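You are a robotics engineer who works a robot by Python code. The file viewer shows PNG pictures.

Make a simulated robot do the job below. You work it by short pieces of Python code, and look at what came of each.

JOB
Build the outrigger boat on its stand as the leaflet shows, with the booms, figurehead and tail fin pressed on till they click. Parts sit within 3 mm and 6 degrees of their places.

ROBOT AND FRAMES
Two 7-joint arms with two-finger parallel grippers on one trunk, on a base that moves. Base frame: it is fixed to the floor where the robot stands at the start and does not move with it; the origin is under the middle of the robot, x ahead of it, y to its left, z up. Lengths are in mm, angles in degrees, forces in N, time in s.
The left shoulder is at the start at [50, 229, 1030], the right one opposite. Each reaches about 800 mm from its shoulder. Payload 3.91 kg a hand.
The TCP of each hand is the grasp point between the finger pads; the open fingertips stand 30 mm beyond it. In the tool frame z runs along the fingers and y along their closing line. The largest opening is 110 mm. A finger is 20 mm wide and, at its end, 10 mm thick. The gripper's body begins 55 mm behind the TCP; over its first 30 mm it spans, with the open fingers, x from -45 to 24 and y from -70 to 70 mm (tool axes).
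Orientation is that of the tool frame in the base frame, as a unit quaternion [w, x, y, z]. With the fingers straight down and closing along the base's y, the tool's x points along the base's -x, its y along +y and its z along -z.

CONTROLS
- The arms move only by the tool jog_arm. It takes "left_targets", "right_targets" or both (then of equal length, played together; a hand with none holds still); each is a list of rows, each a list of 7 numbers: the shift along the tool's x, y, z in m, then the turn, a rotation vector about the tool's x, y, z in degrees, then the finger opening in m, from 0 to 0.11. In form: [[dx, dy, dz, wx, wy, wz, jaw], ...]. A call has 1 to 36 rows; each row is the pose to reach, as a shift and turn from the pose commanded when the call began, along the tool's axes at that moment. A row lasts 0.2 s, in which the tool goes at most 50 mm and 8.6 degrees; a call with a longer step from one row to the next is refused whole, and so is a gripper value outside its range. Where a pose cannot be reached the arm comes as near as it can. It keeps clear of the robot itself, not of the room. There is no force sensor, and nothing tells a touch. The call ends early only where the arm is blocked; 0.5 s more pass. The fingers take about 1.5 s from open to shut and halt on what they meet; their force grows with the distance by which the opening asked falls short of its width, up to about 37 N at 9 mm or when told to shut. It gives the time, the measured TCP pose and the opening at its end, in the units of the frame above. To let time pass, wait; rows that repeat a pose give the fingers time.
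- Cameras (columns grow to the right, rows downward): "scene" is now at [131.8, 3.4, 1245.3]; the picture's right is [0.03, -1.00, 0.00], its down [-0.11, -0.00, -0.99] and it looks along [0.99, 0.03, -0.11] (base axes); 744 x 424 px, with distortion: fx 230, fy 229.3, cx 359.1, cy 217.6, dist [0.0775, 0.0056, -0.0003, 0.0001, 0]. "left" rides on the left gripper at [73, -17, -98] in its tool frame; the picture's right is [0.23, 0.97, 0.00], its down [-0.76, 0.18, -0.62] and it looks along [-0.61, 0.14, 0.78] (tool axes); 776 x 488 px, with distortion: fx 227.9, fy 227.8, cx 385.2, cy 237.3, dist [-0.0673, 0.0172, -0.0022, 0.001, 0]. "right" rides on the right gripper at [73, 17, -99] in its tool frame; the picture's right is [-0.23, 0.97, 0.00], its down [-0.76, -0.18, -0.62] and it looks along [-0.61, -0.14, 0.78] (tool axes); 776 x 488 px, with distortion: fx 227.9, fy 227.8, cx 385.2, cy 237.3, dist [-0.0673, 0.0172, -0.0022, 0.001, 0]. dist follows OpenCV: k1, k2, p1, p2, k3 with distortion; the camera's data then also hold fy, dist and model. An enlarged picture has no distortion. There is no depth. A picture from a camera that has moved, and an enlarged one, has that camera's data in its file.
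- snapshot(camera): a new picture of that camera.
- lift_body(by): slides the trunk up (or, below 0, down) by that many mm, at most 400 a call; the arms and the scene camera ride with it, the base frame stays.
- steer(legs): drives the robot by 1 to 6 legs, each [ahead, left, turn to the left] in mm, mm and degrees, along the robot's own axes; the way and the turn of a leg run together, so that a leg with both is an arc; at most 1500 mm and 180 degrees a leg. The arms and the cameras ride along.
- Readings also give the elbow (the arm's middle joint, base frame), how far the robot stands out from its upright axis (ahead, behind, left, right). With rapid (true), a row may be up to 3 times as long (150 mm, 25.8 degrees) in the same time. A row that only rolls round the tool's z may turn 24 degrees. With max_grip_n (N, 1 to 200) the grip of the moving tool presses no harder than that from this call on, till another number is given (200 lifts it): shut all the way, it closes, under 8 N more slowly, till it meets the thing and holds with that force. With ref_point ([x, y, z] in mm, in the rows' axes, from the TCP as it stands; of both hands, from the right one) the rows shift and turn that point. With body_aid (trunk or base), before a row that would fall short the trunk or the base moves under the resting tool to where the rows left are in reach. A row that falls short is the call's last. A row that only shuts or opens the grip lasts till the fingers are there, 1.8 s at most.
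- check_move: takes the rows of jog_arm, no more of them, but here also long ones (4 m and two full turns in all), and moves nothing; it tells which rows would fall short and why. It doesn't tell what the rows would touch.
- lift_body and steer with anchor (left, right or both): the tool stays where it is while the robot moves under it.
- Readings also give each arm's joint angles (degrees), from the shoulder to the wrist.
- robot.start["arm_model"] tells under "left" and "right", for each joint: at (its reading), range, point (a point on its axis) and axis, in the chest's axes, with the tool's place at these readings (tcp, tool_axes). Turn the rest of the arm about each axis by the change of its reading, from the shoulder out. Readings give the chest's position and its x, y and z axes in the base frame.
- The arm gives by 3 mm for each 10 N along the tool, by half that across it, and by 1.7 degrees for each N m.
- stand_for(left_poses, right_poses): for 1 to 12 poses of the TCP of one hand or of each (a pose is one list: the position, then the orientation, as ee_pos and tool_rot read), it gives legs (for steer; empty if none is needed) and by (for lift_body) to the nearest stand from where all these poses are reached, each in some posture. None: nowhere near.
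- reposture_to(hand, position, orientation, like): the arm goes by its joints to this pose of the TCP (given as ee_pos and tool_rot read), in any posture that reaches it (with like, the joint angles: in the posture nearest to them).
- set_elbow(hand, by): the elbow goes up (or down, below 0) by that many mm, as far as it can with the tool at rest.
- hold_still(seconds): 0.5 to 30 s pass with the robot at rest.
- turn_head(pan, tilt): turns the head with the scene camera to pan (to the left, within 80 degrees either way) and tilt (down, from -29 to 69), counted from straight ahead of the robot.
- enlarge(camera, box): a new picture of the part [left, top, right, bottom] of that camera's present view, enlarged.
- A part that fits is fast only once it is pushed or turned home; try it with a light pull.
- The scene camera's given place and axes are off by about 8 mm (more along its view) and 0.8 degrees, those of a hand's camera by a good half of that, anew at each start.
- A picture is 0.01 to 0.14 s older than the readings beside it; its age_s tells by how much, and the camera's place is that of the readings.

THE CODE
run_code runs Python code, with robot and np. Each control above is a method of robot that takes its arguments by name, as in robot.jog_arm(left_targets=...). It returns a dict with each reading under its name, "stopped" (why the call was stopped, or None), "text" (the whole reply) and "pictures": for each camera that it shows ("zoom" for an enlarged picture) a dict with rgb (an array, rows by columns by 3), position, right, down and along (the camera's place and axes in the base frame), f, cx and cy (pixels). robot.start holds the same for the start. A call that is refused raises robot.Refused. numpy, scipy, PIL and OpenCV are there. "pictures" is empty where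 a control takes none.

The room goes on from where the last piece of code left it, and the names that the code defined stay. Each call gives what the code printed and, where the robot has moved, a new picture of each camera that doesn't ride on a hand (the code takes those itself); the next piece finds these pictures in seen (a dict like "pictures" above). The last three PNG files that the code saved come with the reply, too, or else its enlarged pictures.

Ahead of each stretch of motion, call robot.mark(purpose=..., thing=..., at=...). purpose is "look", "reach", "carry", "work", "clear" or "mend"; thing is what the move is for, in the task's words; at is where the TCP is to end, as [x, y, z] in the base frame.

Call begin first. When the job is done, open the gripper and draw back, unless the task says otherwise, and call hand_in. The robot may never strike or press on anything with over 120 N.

Request:
begin()

```text
The code runs in /workdir/runs/start0.
clock: 0.0
left_ee_pos: [439.0, 243.6, 1056.3]
left_tool_rot: [0.0, 0.001, 1.0, -0.001]
left_opening: 110.0
left_joint angles: [110.6, 47.3, -78.3, 94.0, 107.3, -115.2, 52.0]
left_elbow: [258.3, 444.3, 1109.7]
right_ee_pos: [455.1, -154.2, 1146.7]
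right_tool_rot: [0.0, 0.001, 1.0, 0.0]
right_opening: 110.1
right_joint angles: [127.2, 27.4, -89.9, 72.8, -61.6, 115.2, -128.0]
right_elbow: [279.7, -355.9, 1203.7]
trunk travel left (down, up): [-250.0, 253.0]
robot x, y, heading: [-0.1, 1.1, 0.2]
stands out: [503.0, 295.0, 511.0, 416.0]
chest position: [-1.1, 0.4, 1030.5]
chest axes: [[1.0, 0.0, 0.0], [0.0, 1.0, 0.0], [0.0, 0.0, 1.0]]
head pan, tilt: [1.9, 6.2]
at 0 s; pictures: scene
```

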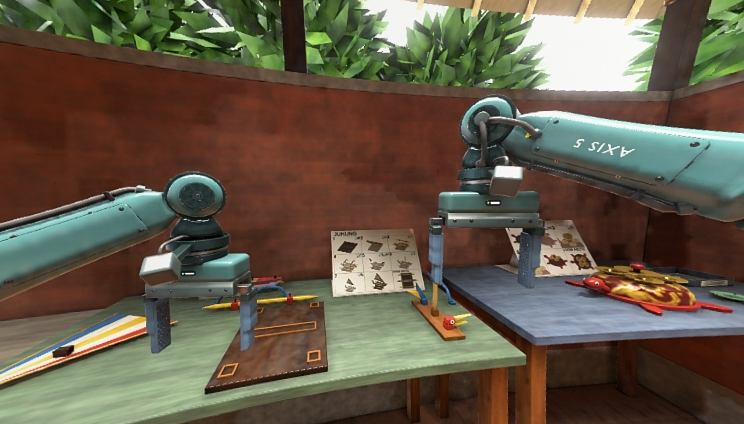

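```python
print(robot.start.keys())
print(robot.start['text'])
print(robot.start['arm_model'])
r=robot.enlarge(camera='scene',box=[320,220,440,305])
print(r['text'])
r=robot.enlarge(camera='scene',box=[180,260,480,400])
r=robot.enlarge(camera='scene',box=[0,280,200,400])
```

```text
dict_keys(['stopped', 'text', 'clock', 'left_ee_pos', 'left_tool_rot', 'left_opening', 'left_joint angles', 'left_elbow', 'right_ee_pos', 'right_tool_rot', 'right_opening', 'right_joint angles', 'right_elbow', 'trunk travel left (down, up)', 'robot x, y, heading', 'stands out', 'chest position', 'chest axes', 'head pan, tilt', 'pictures', 'arm_model'])
clock: 0.0
left_ee_pos: [439.0, 243.6, 1056.3]
left_tool_rot: [0.0, 0.001, 1.0, -0.001]
left_opening: 110.0
left_joint angles: [110.6, 47.3, -78.3, 94.0, 107.3, -115.2, 52.0]
left_elbow: [258.3, 444.3, 1109.7]
right_ee_pos: [455.1, -154.2, 1146.7]
right_tool_rot: [0.0, 0.001, 1.0, 0.0]
right_opening: 110.1
right_joint angles: [127.2, 27.4, -89.9, 72.8, -61.6, 115.2, -128.0]
right_elbow: [279.7, -355.9, 1203.7]
trunk travel left (down, up): [-250.0, 253.0]
robot x, y, heading: [-0.1, 1.1, 0.2]
stands out: [503.0, 295.0, 511.0, 416.0]
chest position: [-1.1, 0.4, 1030.5]
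chest axes: [[1.0, 0.0, 0.0], [0.0, 1.0, 0.0], [0.0, 0.0, 1.0]]
head pan, tilt: [1.9, 6.2]
{'left': {'at': [110.64, 47.3, -78.34, 93.99, 107.32, -115.17, 52.04], 'range': [[-66.0, 170.0], [-23.0, 147.0], [-147.0, 147.0], [2.0, 144.0], [-164.0, 164.0], [-115.0, 115.0], [-172.0, 172.0]], 'point': [[50.0, 164.6, 0.0], [50.0, 229.0, 0.0], [109.0, 297.4, 22.2], [258.8, 443.6, 83.0], [325.7, 388.8, 129.2], [439.3, 243.2, 215.9], [439.3, 243.2, 160.9]], 'axis': [[0.0, -1.0, 0.0], [-0.3526, 0.0, 0.9358], [-0.6346, -0.7349, -0.2391], [0.4843, -0.1371, -0.8641], [-0.5567, 0.7136, -0.4252], [-0.7885, -0.6151, 0.0001], [0.0001, 0.0, 1.0]], 'slides': [False, False, False, False, False, False, False], 'tcp': [439.3, 243.2, 25.9], 'tool_axes': [[-1.0, 0.0, 0.0001], [0.0, 1.0, 0.0], [-0.0001, 0.0, -1.0]]}, 'right': {'at': [127.22, 27.4, -89.94, 72.8, -61.61, 115.16, -128.03], 'range': [[-66.0, 170.0], [-23.0, 147.0], [-147.0, 147.0], [2.0, 144.0], [-164.0, 164.0], [-115.0, 115.0], [-172.0, 172.0]], 'point': [[50.0, -164.6, 0.0], [50.0, -229.0, 0.0], [115.8, -271.8, 49.9], [276.5, -353.9, 172.1], [341.5, -299.6, 221.5], [455.4, -154.3, 308.3], [455.4, -154.3, 253.3]], 'axis': [[0.0, -1.0, 0.0], [0.6048, 0.0, -0.7964], [0.7071, -0.4601, 0.537], [-0.6052, -0.001, 0.7961], [0.5585, 0.7121, 0.4254], [-0.7868, 0.6172, -0.0002], [0.0003, 0.0001, -1.0]], 'slides': [False, False, False, False, False, False, False], 'tcp': [455.5, -154.3, 118.3], 'tool_axes': [[-1.0, 0.0014, -0.0003], [0.0014, 1.0, 0.0001], [0.0003, 0.0001, -1.0]]}}
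5.02 times; it has an f, cx and cy of its own
at 0 s; pictures: 002_zoom.png, 003_zoom.png, 004_zoom.png
```

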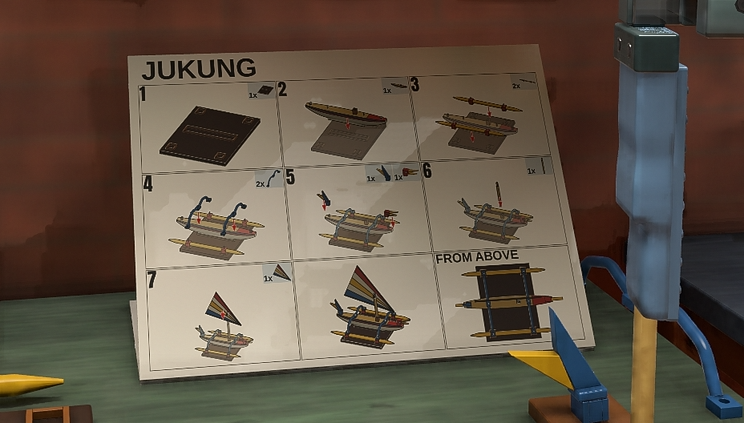

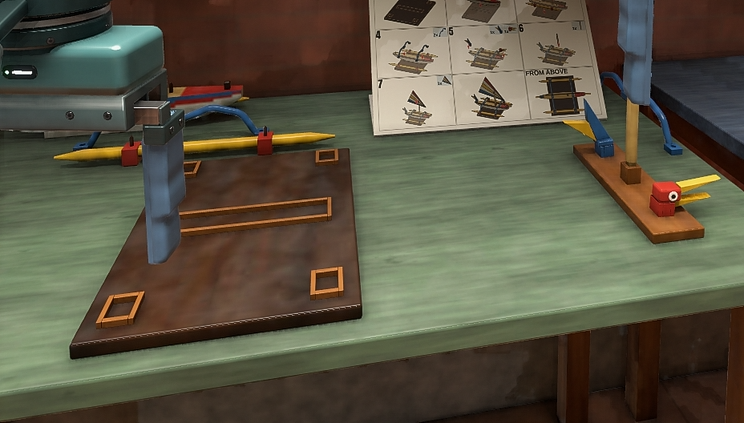

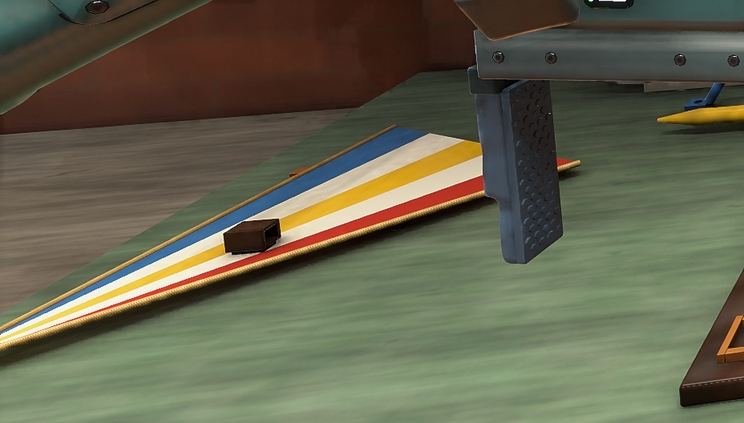

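```python
from PIL import Image
import cv2
def save(p,name,scale=1):
    im=Image.fromarray(np.asarray(p['rgb']).astype(np.uint8))
    if scale!=1: im=im.resize((int(im.width*scale),int(im.height*scale)),Image.LANCZOS)
    im.save(name)
Z={}
for k,b in enumerate([[335,228,385,256],[370,226,420,254],[335,246,385,274],[370,244,420,272],[335,264,385,292],[370,262,420,290]]):
    r=robot.enlarge(camera='scene',box=b); Z[k]=r['pictures']['zoom']
print(r['text'])
print({k:(v if k!='rgb' else v.shape) for k,v in Z[0].items()})
for i in range(3):
    Image.fromarray(np.hstack([Z[2*i]['rgb'],Z[2*i+1]['rgb']]).astype(np.uint8)).save(f'leaf{i}.png')
```

```text
15.01 times; it has an f, cx and cy of its own
{'position': array([ 131.8,    3.4, 1245.3]), 'right': array([ 0.0332, -0.9994,  0.    ]), 'down': array([-0.1072, -0.0036, -0.9942]), 'along': array([ 0.9937,  0.033 , -0.1072]), 'f': 3424.7, 'cx': 358.6, 'cy': -152.3, 'age_s': 0.032, 'rgb': (423, 744, 3)}
at 0 s; pictures: leaf0.png, leaf1.png, leaf2.png
```

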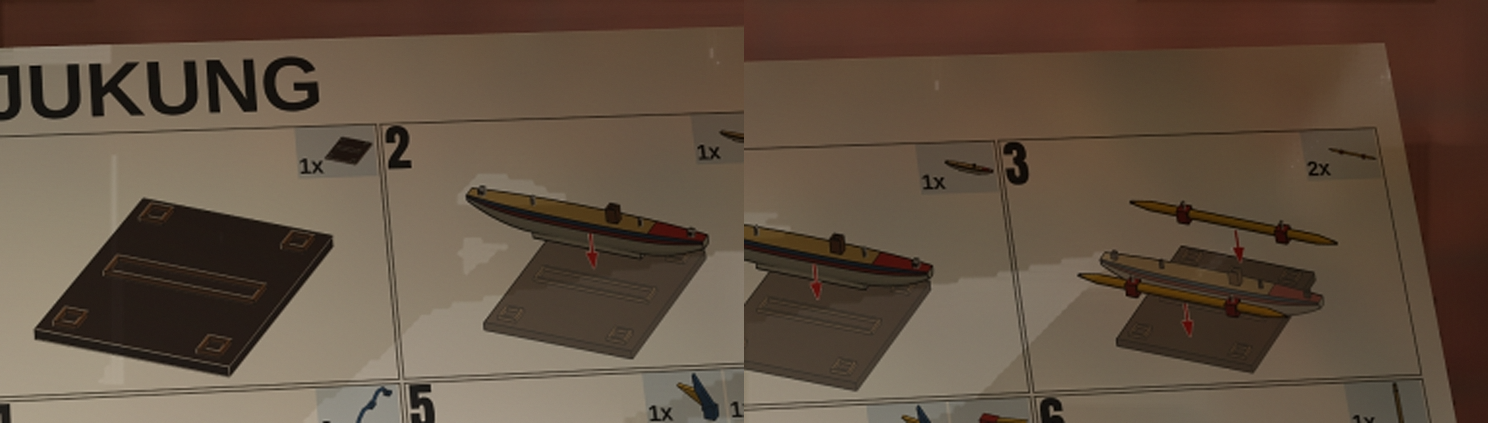

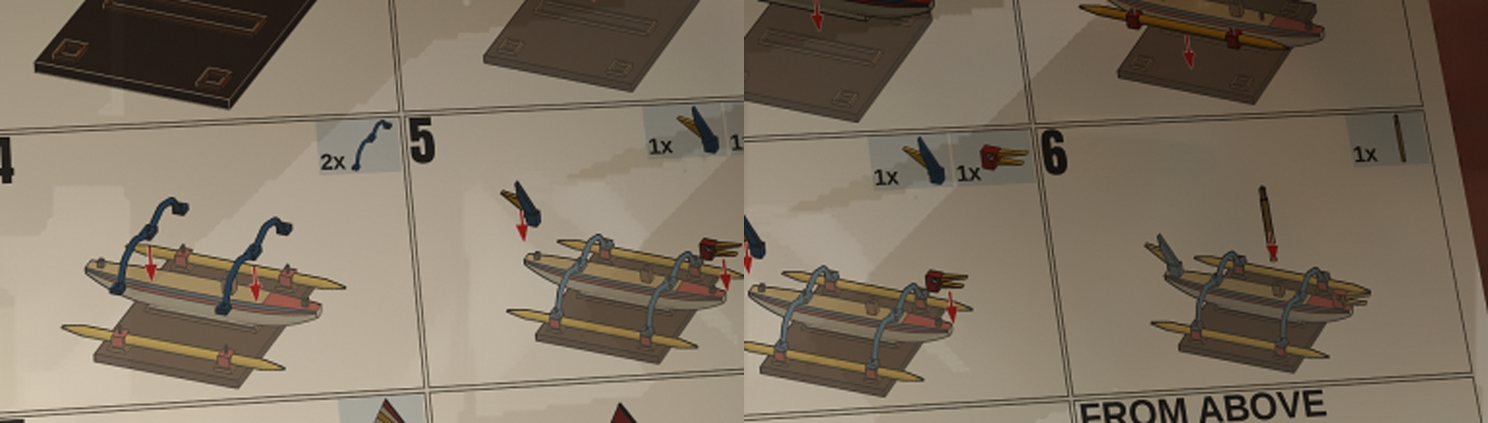

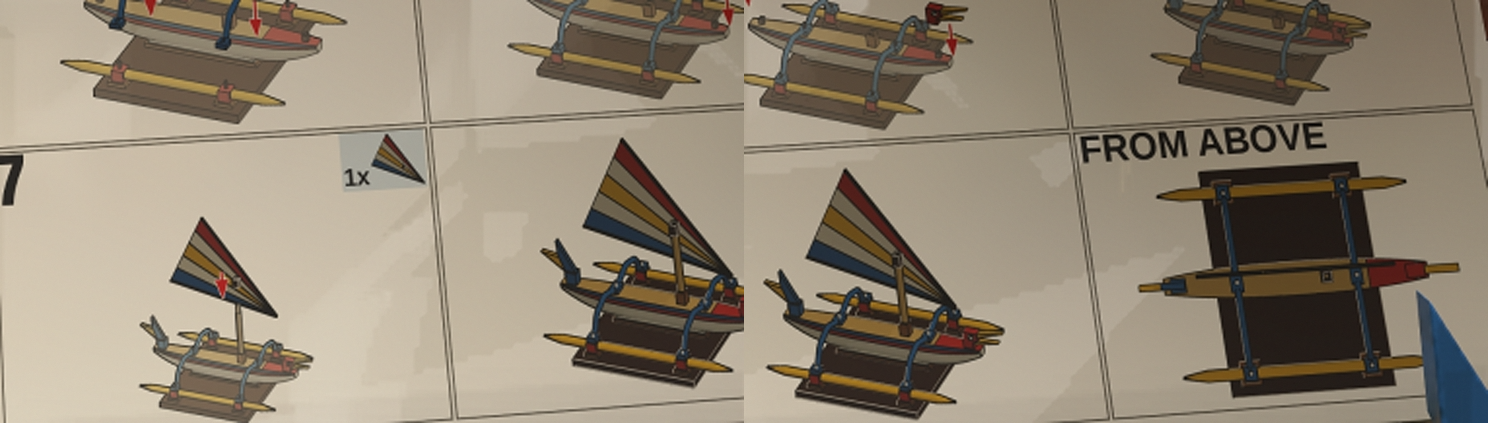

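```python
L0=robot.snapshot(camera='left')['pictures']['left']
R0=robot.snapshot(camera='right')['pictures']['right']
S0=robot.snapshot(camera='scene')['pictures']['scene']
save(L0,'L0.png',2);save(R0,'R0.png',2);save(S0,'S0.png',2)
for p in (L0,R0,S0): print({k:(v if k!='rgb' else v.shape) for k,v in p.items()})
```

```text
{'position': array([ 365.7,  226.2, 1152.9]), 'right': array([-0.2279,  0.9736, -0.0012]), 'down': array([0.7611, 0.1789, 0.6235]), 'along': array([ 0.6073,  0.1412, -0.7818]), 'f': 227.9, 'cx': 385.2, 'cy': 237.3, 'fy': 227.8, 'dist': array([-0.0673,  0.0172, -0.0022,  0.001 ,  0.    ]), 'model': 'radial', 'age_s': 0.025, 'rgb': (488, 776, 3)}
{'position': array([ 383.4, -136.3, 1246.1]), 'right': array([0.2288, 0.9734, 0.0015]), 'down': array([ 0.7612, -0.18  ,  0.623 ]), 'along': array([ 0.6068, -0.1414, -0.7822]), 'f': 227.9, 'cx': 385.2, 'cy': 237.3, 'fy': 227.8, 'dist': array([-0.0673,  0.0172, -0.0022,  0.001 ,  0.    ]), 'model': 'radial', 'age_s': 0.049, 'rgb': (488, 776, 3)}
{'position': array([ 131.8,    3.4, 1245.3]), 'right': array([ 0.0332, -0.9994,  0.    ]), 'down': array([-0.1072, -0.0036, -0.9942]), 'along': array([ 0.9937,  0.033 , -0.1072]), 'f': 230.0, 'cx': 359.1, 'cy': 217.6, 'fy': 229.3, 'dist': array([ 0.0775,  0.0056, -0.0003,  0.0001,  0.    ]), 'model': 'radial', 'age_s': 0.032, 'rgb': (424, 744, 3)}
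at 0 s; pictures: L0.png, R0.png, S0.png
```

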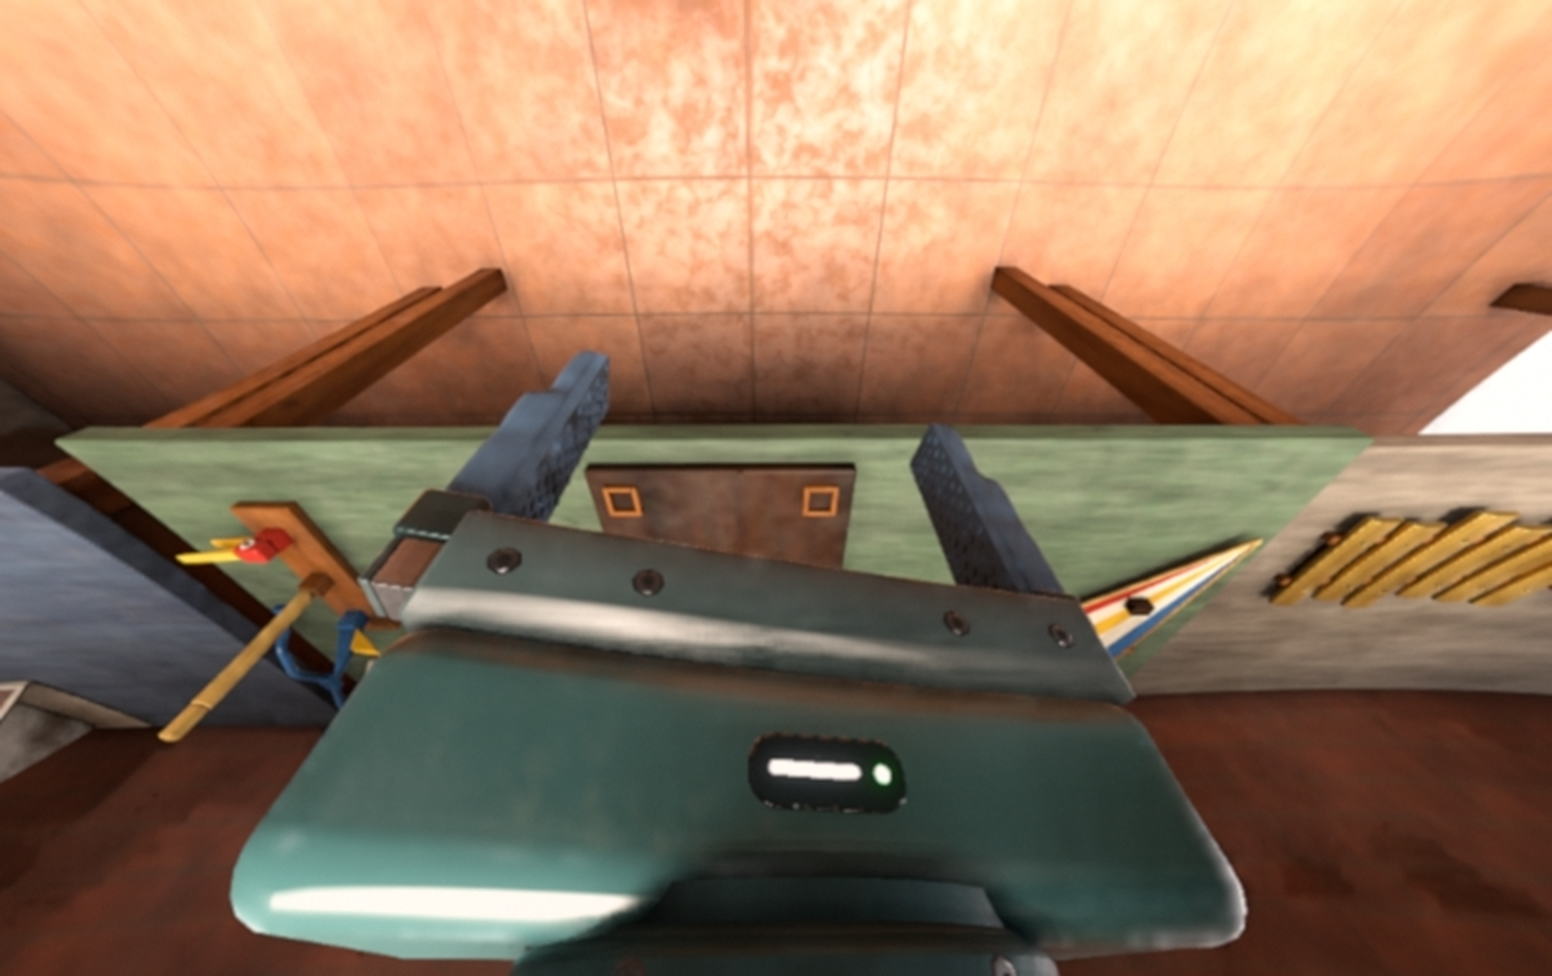

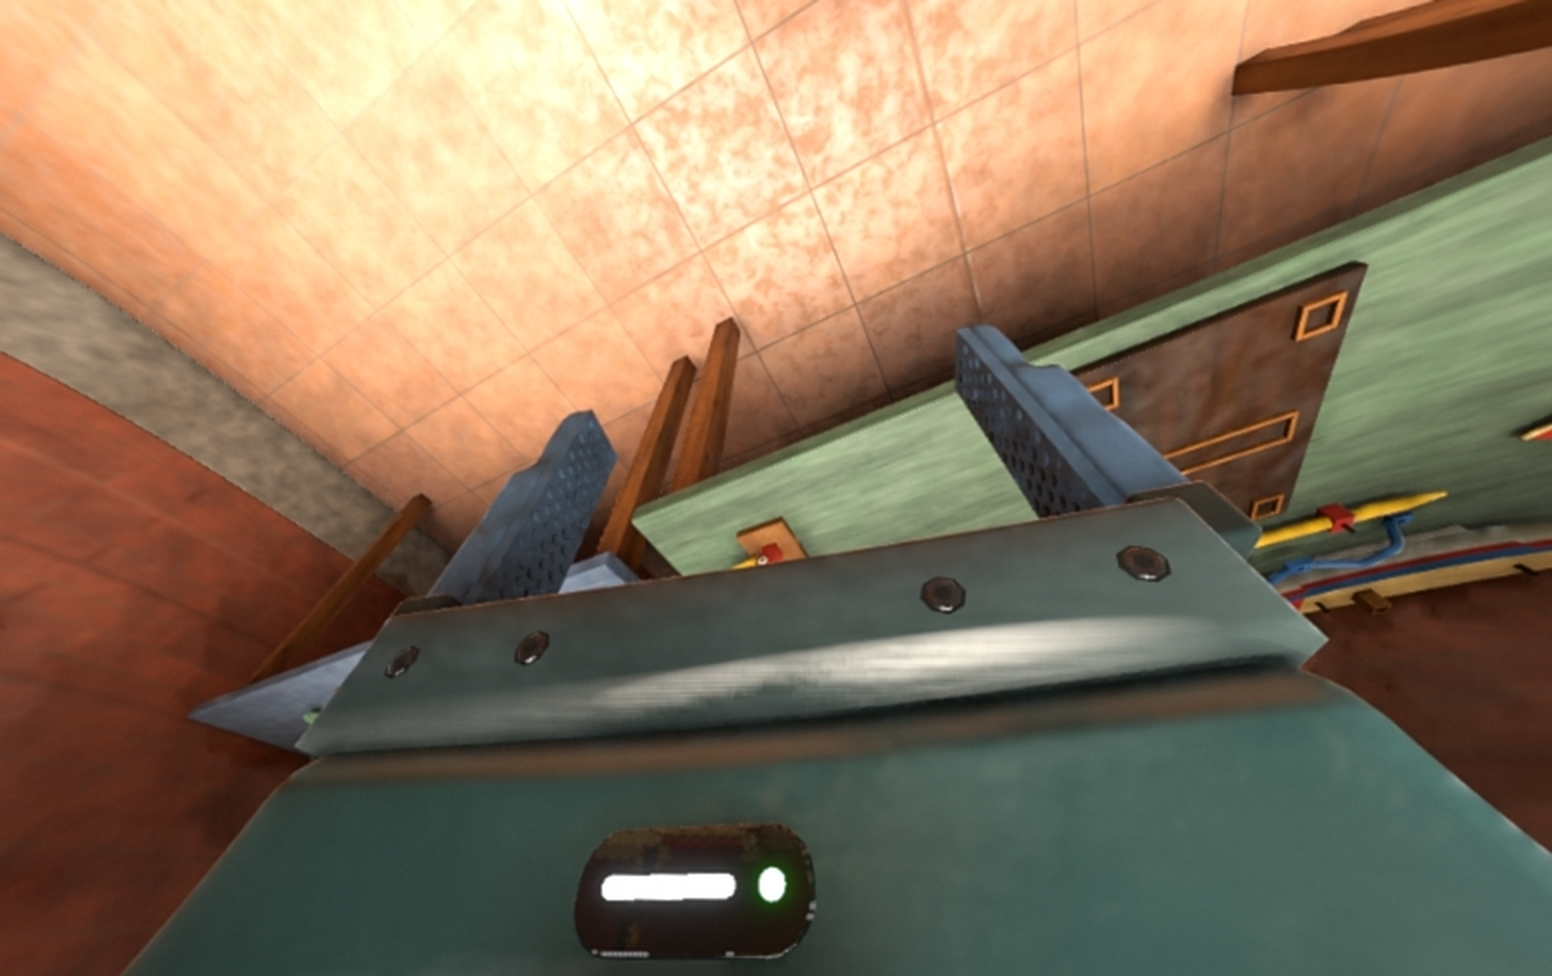

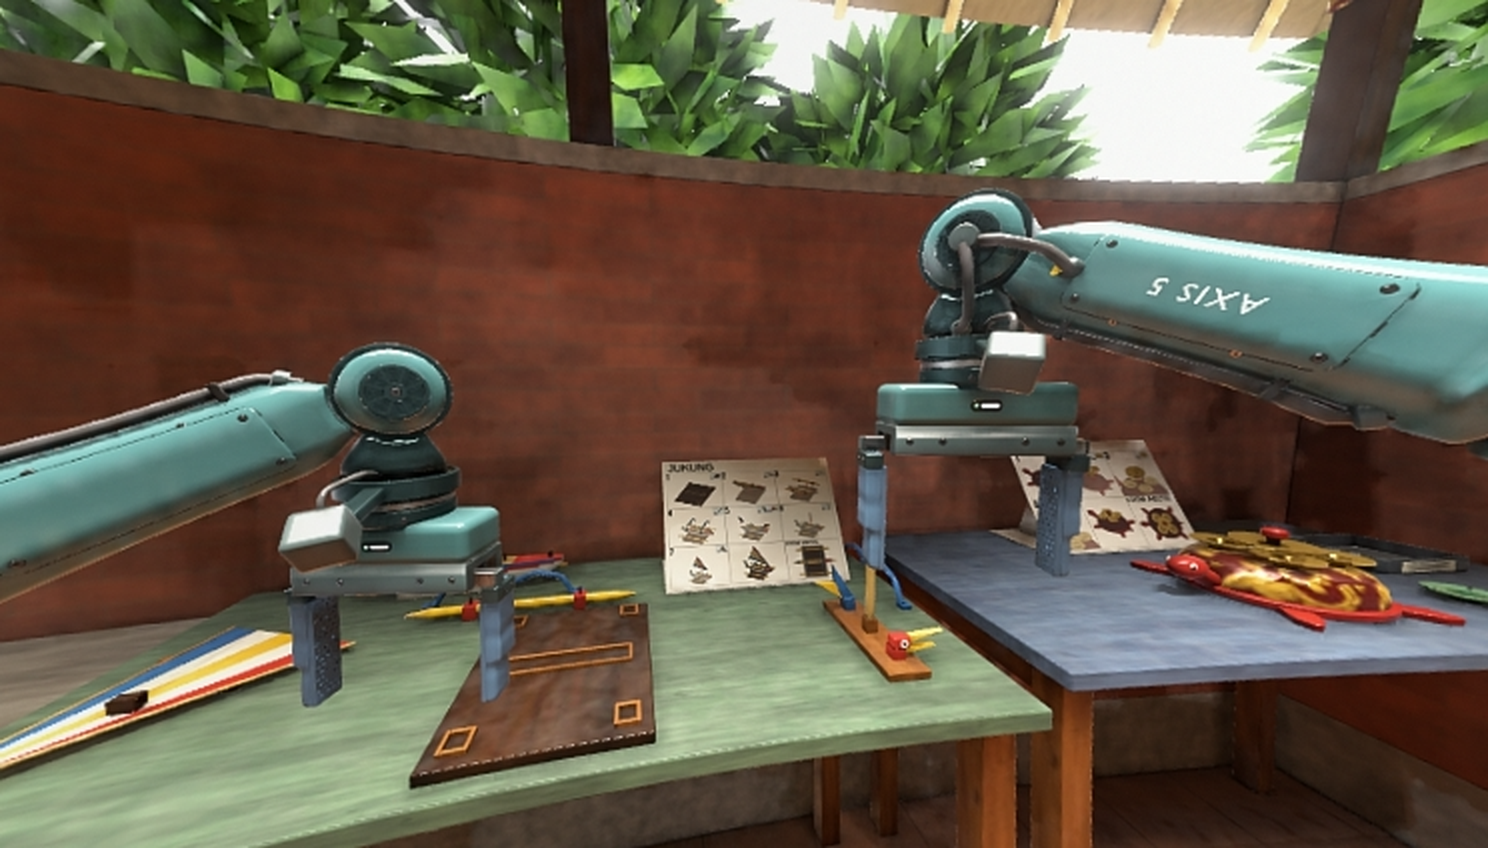

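```python
from scipy.spatial.transform import Rotation as Rot
from scipy.optimize import least_squares
np.set_printoptions(precision=2,suppress=True,linewidth=160)
def Kd(p):
    K=np.array([[p['f'],0,p['cx']],[0,p.get('fy',p['f']),p['cy']],[0,0,1.]])
    d=np.array(p['dist'],float) if 'dist' in p else np.zeros(5)
    return K,d
def Rc(p):
    M=np.array([p['right'],p['down'],p['along']],float).T
    U,_,Vt=np.linalg.svd(M); return U@Vt
def ray(p,uv):
    K,d=Kd(p)
    n=cv2.undistortPointsIter(np.array(uv,float).reshape(-1,1,2),K,d,None,None,(cv2.TERM_CRITERIA_COUNT|cv2.TERM_CRITERIA_EPS,100,1e-9)).reshape(-1,2)
    v=(Rc(p)@np.c_[n,np.ones(len(n))].T).T
    v/=np.linalg.norm(v,axis=1)[:,None]
    return v[0] if np.ndim(uv)==1 else v
def proj(p,X):
    K,d=Kd(p); X=np.array(X,float)
    c=(X.reshape(-1,3)-p['position'])@Rc(p)
    uv=cv2.projectPoints(c,np.zeros(3),np.zeros(3),K,d)[0].reshape(-1,2)
    return uv[0] if X.ndim==1 else uv
def onz(p,uv,z):
    v=ray(p,uv); o=np.array(p['position'],float)
    t=(z-o[2])/v[...,2]
    return o+v*np.asarray(t)[...,None]
def tri(obs):
    A=np.zeros((3,3));b=np.zeros(3)
    for p,uv in obs:
        v=ray(p,uv);M=np.eye(3)-np.outer(v,v);A+=M;b+=M@p['position']
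    X=np.linalg.solve(A,b)
    return X,[round(float(np.linalg.norm(np.cross(X-p['position'],ray(p,uv)))),1) for p,uv in obs]
h=lambda u,v:(u/2-0.25,v/2-0.25)
print(tri([(S0,h(411,779)),(L0,h(855,468)),(R0,h(1366,266))]))
print(tri([(S0,h(655,733)),(L0,h(586,468))]))
print(tri([(S0,h(1052,710)),(L0,h(56,441)),(R0,h(633,520))]))
print(tri([(S0,h(456,740)),(L0,h(821,501)),(R0,h(1322,316))]))
print(tri([(S0,h(628,712)),(L0,h(622,501))]))
print(tri([(S0,h(125,700)),(L0,h(1140,606))]))
r=robot.enlarge(camera='scene',box=[190,265,330,330])
r=robot.enlarge(camera='scene',box=[390,255,500,350])
r=robot.enlarge(camera='right',box=[610,220,776,330])
```

```text
(array([592.12, 349.03, 834.93]), [9.2, 6.5, 4.9])
(array([680.55, 105.39, 801.48]), [7.2, 7.2])
(array([ 770.44, -426.35,  795.25]), [6.4, 2.7, 4.2])
(array([630.15, 328.03, 842.48]), [9.7, 7.0, 4.0])
(array([707.34, 145.  , 809.79]), [5.8, 5.8])
(array([644.6 , 667.71, 896.02]), [0.9, 0.9])
at 0 s; pictures: 014_zoom.png, 015_zoom.png, 016_zoom.png
```

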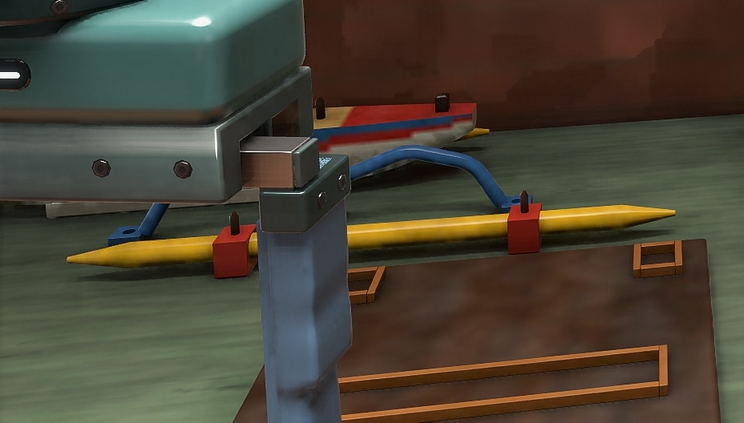

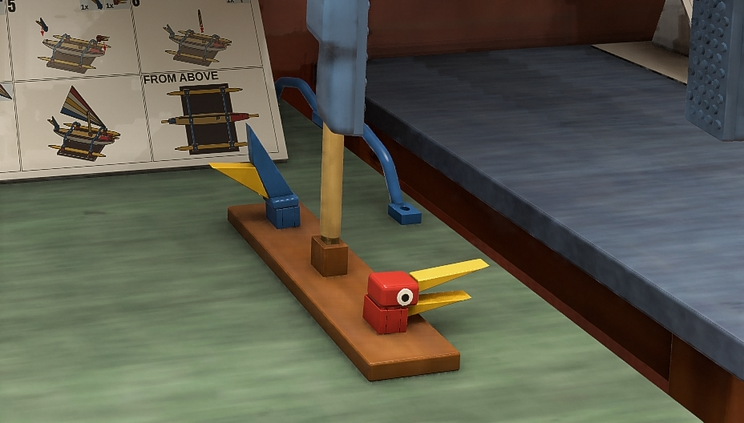

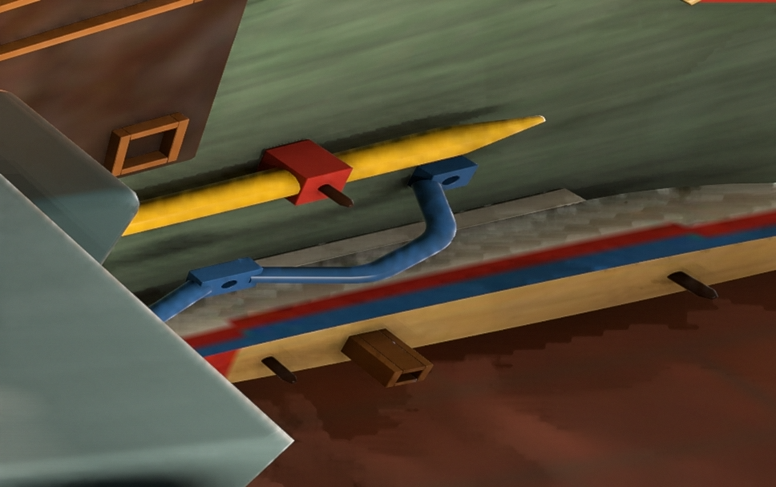

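```python
import time, os, pickle
DB={}
def rd(r):
    return {k:v for k,v in r.items() if k not in('pictures','text','arm_model')}
STATE=rd(robot.start); stand_id=0
def zoom(cam,box,name):
    r=robot.enlarge(camera=cam,box=[int(round(b)) for b in box]); p=r['pictures']['zoom']
    p['cam']=cam; p['stand']=stand_id; p['state']=dict(STATE); DB[name]=p
    return p
def snap(cam,name):
    r=robot.snapshot(camera=cam); p=r['pictures'][cam]
    p['cam']=cam; p['stand']=stand_id; p['state']=dict(STATE); DB[name]=p
    return p
t=time.time()
zoom('scene',[195,325,335,400],'s0a')
zoom('left',[285,205,440,295],'l0a')
zoom('right',[530,110,700,270],'r0a')
print(time.time()-t)
print(os.cpu_count(), cv2.__version__)
for n in ['s0a','l0a','r0a']: save(DB[n],n+'.png',2)
```

```text
4.506283283233643
2 4.12.0
at 0 s; pictures: s0a.png, l0a.png, r0a.png
```

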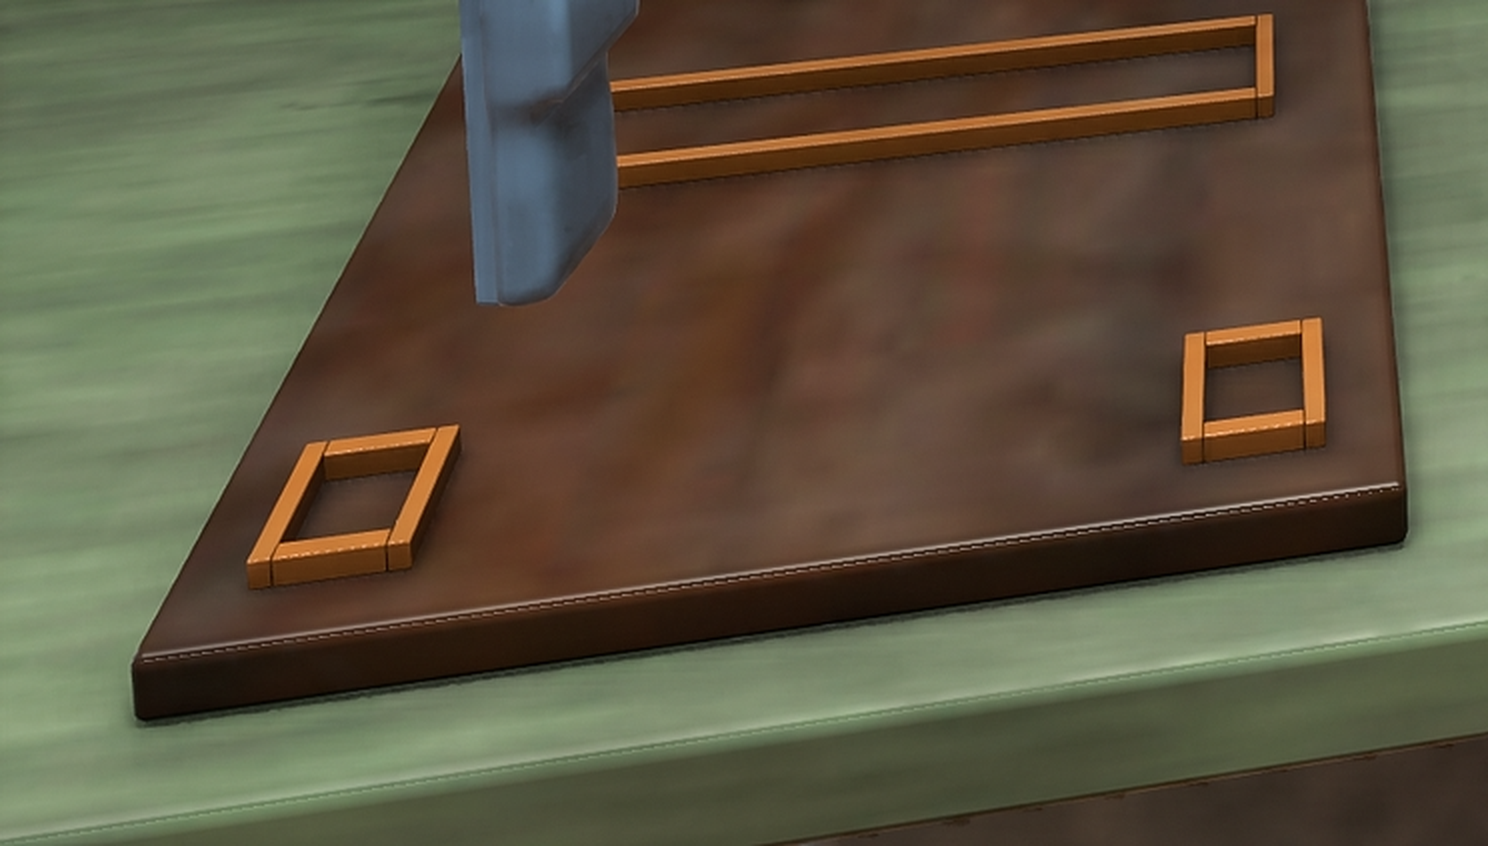

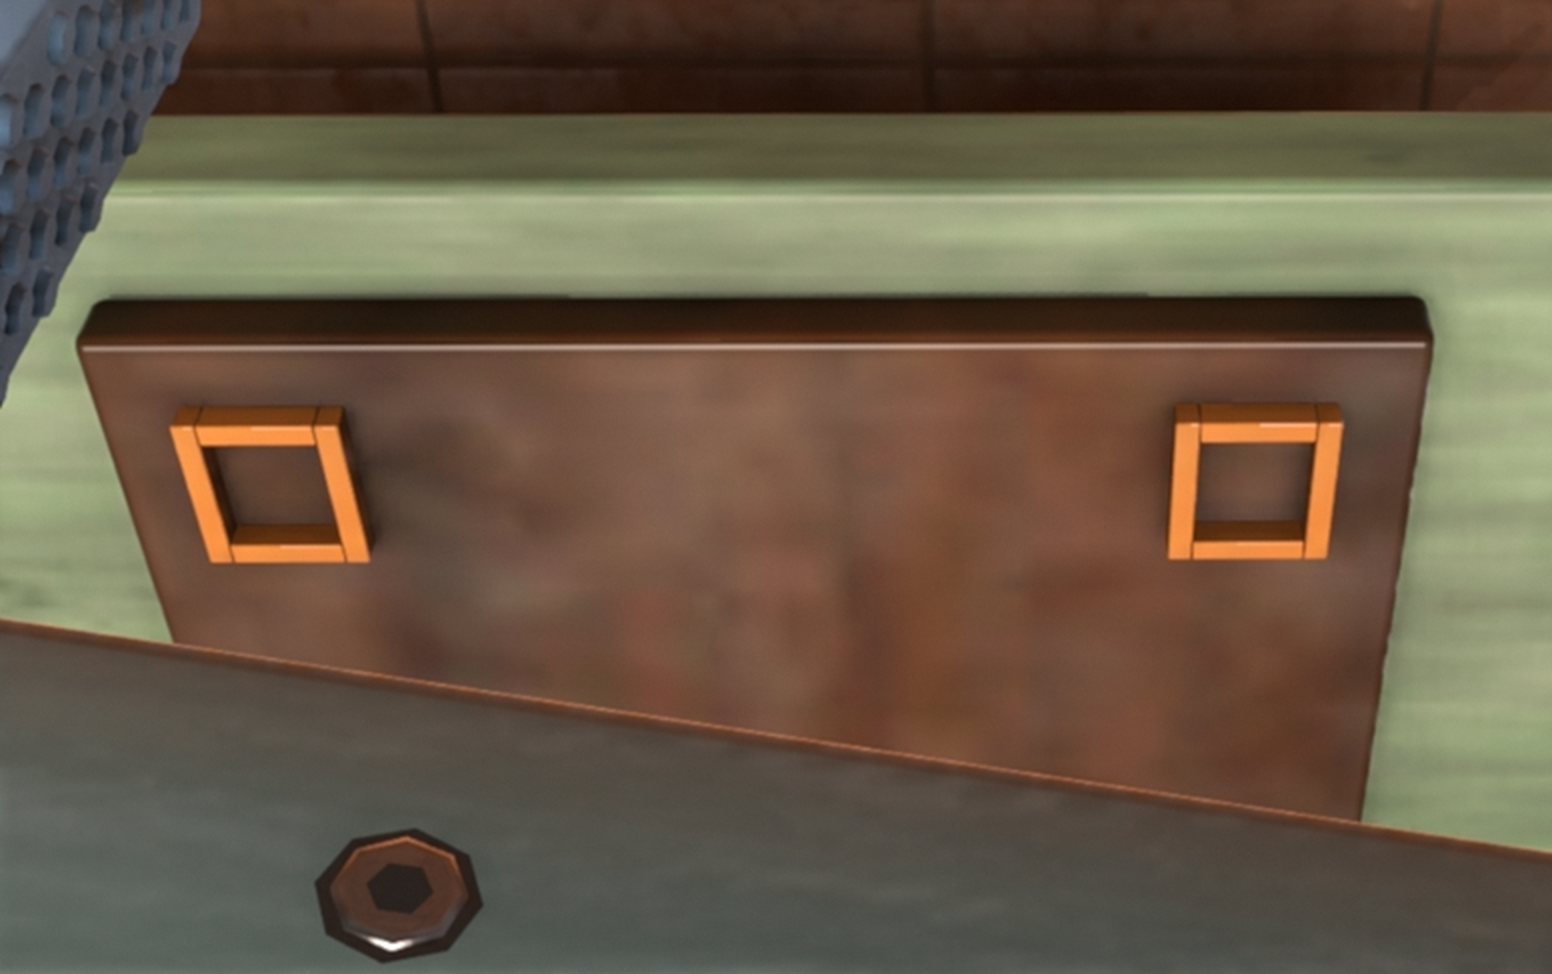

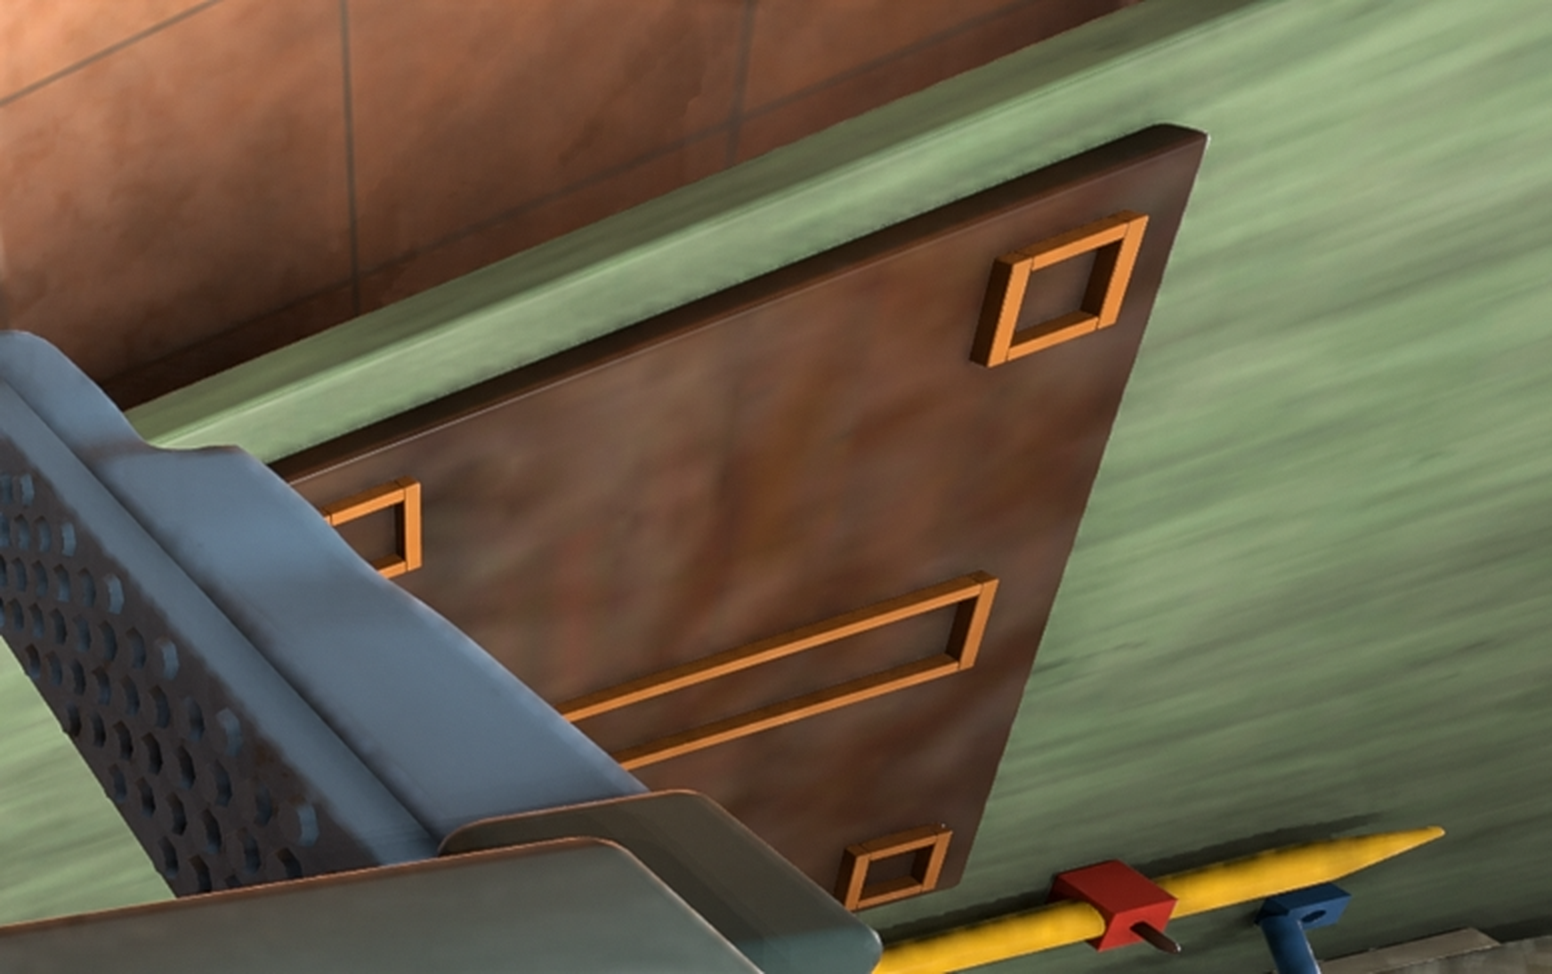

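```python
OBS=[]  # (picture name, point name, uv)
def add(n,d,s=2):
    for k,uv in d.items():
        OBS[:]=[o for o in OBS if not(o[0]==n and o[1]==k)]
        OBS.append((n,k,np.array([(uv[0]+0.0)/s-0.5,(uv[1]+0.0)/s-0.5])))
add('s0a',{'NL.nl':(248,559),'NL.nr':(411,541),'NL.fr':(460,424),'NL.fl':(307,443),'NR.nl':(1181,438),'NR.nr':(1326,421),'NR.fr':(1321,318),'NR.fl':(1185,334),'C.fr':(1272,14),'C.nr':(1274,95)})
add('l0a',{'NL.nl':(1343,421),'NL.nr':(1175,422),'NL.fr':(1168,559),'NL.fl':(1327,558),'NR.nl':(340,424),'NR.nr':(171,425),'NR.fr':(210,563),'NR.fl':(370,561)})
add('r0a',{'NL.nl':(1148,215),'NL.nr':(1011,263),'NL.fr':(988,366),'NL.fl':(1115,323),'NR.nl':(420,482),'NR.fl':(421,566),'C.nl':(998,579),'C.fl':(974,666),'FL.nl':(952,831),'FL.nr':(859,855),'FL.fl':(934,889),'FL.fr':(846,910)})
def corr(p,d):
    q=dict(p); R=Rc(p); q['position']=np.array(p['position'])+R@d[:3]
    R2=R@Rot.from_rotvec(np.radians(d[3:6])).as_matrix()
    q['right'],q['down'],q['along']=R2.T
    return q
def standpt(k,s):
    x,y,z,yaw,a,b,pw,pl,cw,cl,cy0=s
    P,c=k.split('.')
    if P=='C': u,v,du,dv=0,cy0,cw/2,cl/2
    else: u,v,du,dv=(a if P[0]=='F' else -a),(b if P[1]=='L' else -b),pw/2,pl/2
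    u+=du if c[0]=='f' else -du; v+=dv if c[1]=='l' else -dv
    t=np.radians(yaw)
    return np.array([x+u*np.cos(t)-v*np.sin(t),y+u*np.sin(t)+v*np.cos(t),z])
cams=['scene','left','right']
def res(x):
    s=x[:11]; D={c:x[11+6*i:17+6*i] for i,c in enumerate(cams)}
    r=[]
    for n,k,uv in OBS:
        r+=list((proj(corr(DB[n],D[DB[n]['cam']]),standpt(k,s))-uv)/0.7)
    for c in cams:
        sg=1 if c=='scene' else .55
        r+=list(D[c][:3]/(6*sg))+list(D[c][3:]/(.6*sg))
    r.append(s[10]/50)
    return np.array(r)
x0=np.r_[800,280,830,13,150,90,36,30,36,190,0,np.zeros(18)]
f=least_squares(res,x0); print(f.x[:11],f.x[11:].reshape(3,6),np.sqrt(np.mean(f.fun**2)))
print(np.sqrt(np.diag(np.linalg.inv(f.jac.T@f.jac))))
print(f.fun)
```

```text
[808.6  279.02 818.89  13.36 140.41  99.41  37.05  33.02  43.03 210.29  -0.28] [[ -4.44   3.34 -10.11   0.24  -0.49  -0.12]
 [ -1.24   2.38  -5.7    0.14   0.18   0.08]
 [  1.38   0.13   6.84  -0.24  -0.65  -0.12]] 0.7601156799469123
[6.85 4.28 5.41 0.24 1.97 1.25 0.52 0.44 0.93 2.68 0.36 3.66 3.07 3.7  0.2  0.29 0.16 3.02 2.57 2.57 0.27 0.26 0.19 2.87 2.63 2.58 0.2  0.18 0.2 ]
[-0.69  1.44 -0.15 -0.96  0.61 -0.3   0.38 -0.41  0.33  0.8  -0.43 -0.47 -0.08 -0.14  0.09  0.36  0.15  0.01 -0.19 -0.42 -0.03  0.41  0.68  0.07  0.08 -0.33
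 -0.08  0.03 -1.97  0.55 -0.56  0.21  1.41 -1.01  0.54  0.06 -0.06 -0.27  1.34  0.9  -1.34  0.73 -0.77 -0.6   0.17  0.08  0.52 -0.61  0.56 -0.31 -0.78 -0.31
  0.81 -0.07 -0.21  0.99  0.94 -1.24 -1.07  0.67 -0.74  0.56 -1.68  0.39 -0.81 -0.21 -0.38  0.72 -1.73  0.42  0.53  0.24  0.42  0.04  2.07 -0.72 -1.98 -0.37
 -0.01]
at 0 s; pictures: none, as the robot has not moved
```

```python
SP=f.x[:11].copy(); D={c:f.x[11+6*i:17+6*i].copy() for i,c in enumerate(cams)}
def C(n): return corr(DB[n],D[DB[n]['cam']])
def toS(X):
    t=np.radians(SP[3]); X=np.array(X,float)-[SP[0],SP[1],0]
    return X@np.array([[np.cos(t),-np.sin(t),0],[np.sin(t),np.cos(t),0],[0,0,1]])
def fromS(X):
    t=np.radians(SP[3])
    return np.array(X,float)@np.array([[np.cos(t),-np.sin(t),0],[np.sin(t),np.cos(t),0],[0,0,1]]).T+[SP[0],SP[1],0]
for n,p,c in(('S0',S0,'scene'),('L0',L0,'left'),('R0',R0,'right')):
    p['cam']=c;p['stand']=0;p['state']=dict(STATE);DB[n]=p
for nm,uv,z in [('table front right',(1052,710),800),('table front mid',(400,803),800),('table back left',(252,594),800),('table back mid',(620,561),800),('stand nl',(411,779),812),('stand nr',(655,733),812),('stand fr',(648,603),812),
  ('float1 L',(405,616),812),('float1 R',(635,593),812),('holder nl',(888,677),810),('holder nr',(931,672),810),('holder fl',(823,603),810),('leaflet bl',(667,593),800),('leaflet br',(850,581),800),('boom2 near',(904,606),805),('sail socket',(125,705),815),('sail red tip',(354,645),805),('sail blue tip',(236,627),805),('float2 R',(568,561),812),('keel L',(392,601),800),('blue tab corner',(1070,675),800)]:
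    print(nm,toS(onz(C('S0'),h(*uv),z)))
print('sail apex',toS(onz(C('L0'),h(1262,541),805)), 'table fl',toS(onz(C('L0'),h(1372,438),800)),toS(onz(C('L0'),h(56,441),800)))
print('mast top',toS(tri([(C('S0'),h(869,567)),(C('L0'),h(262,640))])[0]))
print('robot',toS([0,0,0]))
zoom('scene',[190,265,300,320],'s0b');zoom('right',[610,220,776,330],'r0b');zoom('left',[60,230,220,380],'l0b')
for n in ['s0b','r0b','l0b']: save(DB[n],n+'.png',2)
```

```text
table front right [-202.64 -672.79  800.  ]
table front mid [-193.29  133.83  800.  ]
table back left [446.6  669.21 800.  ]
table back mid [444.56 -76.2  800.  ]
stand nl [-178.82  130.13  812.  ]
stand nr [-175.87 -132.58  812.  ]
stand fr [ 172.39 -136.55  812.  ]
float1 L [226.14 307.68 812.  ]
float1 R [ 223.31 -111.55  812.  ]
holder nl [-123.77 -481.54  810.  ]
holder nr [-121.89 -552.89  810.  ]
holder fl [ 112.  -483.3  810. ]
leaflet bl [ 235.81 -179.36  800.  ]
leaflet br [ 223.04 -597.89  800.  ]
boom2 near [  85.05 -642.88  805.  ]
sail socket [ 55.87 542.02 815.  ]
sail red tip [153.  349.5 805. ]
sail blue tip [279.69 583.62 805.  ]
float2 R [440.51  48.94 812.  ]
keel L [330.19 374.12 800.  ]
blue tab corner [-139.52 -769.49  800.  ]
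sail apex [-58.18 640.46 805.  ] table fl [-202.9   656.12  800.  ] [-203.1  -668.78  800.  ]
mast top [  -9.57 -512.34  917.64]
robot [-851.19  -84.63    0.  ]
at 0 s; pictures: s0b.png, r0b.png, l0b.png
```

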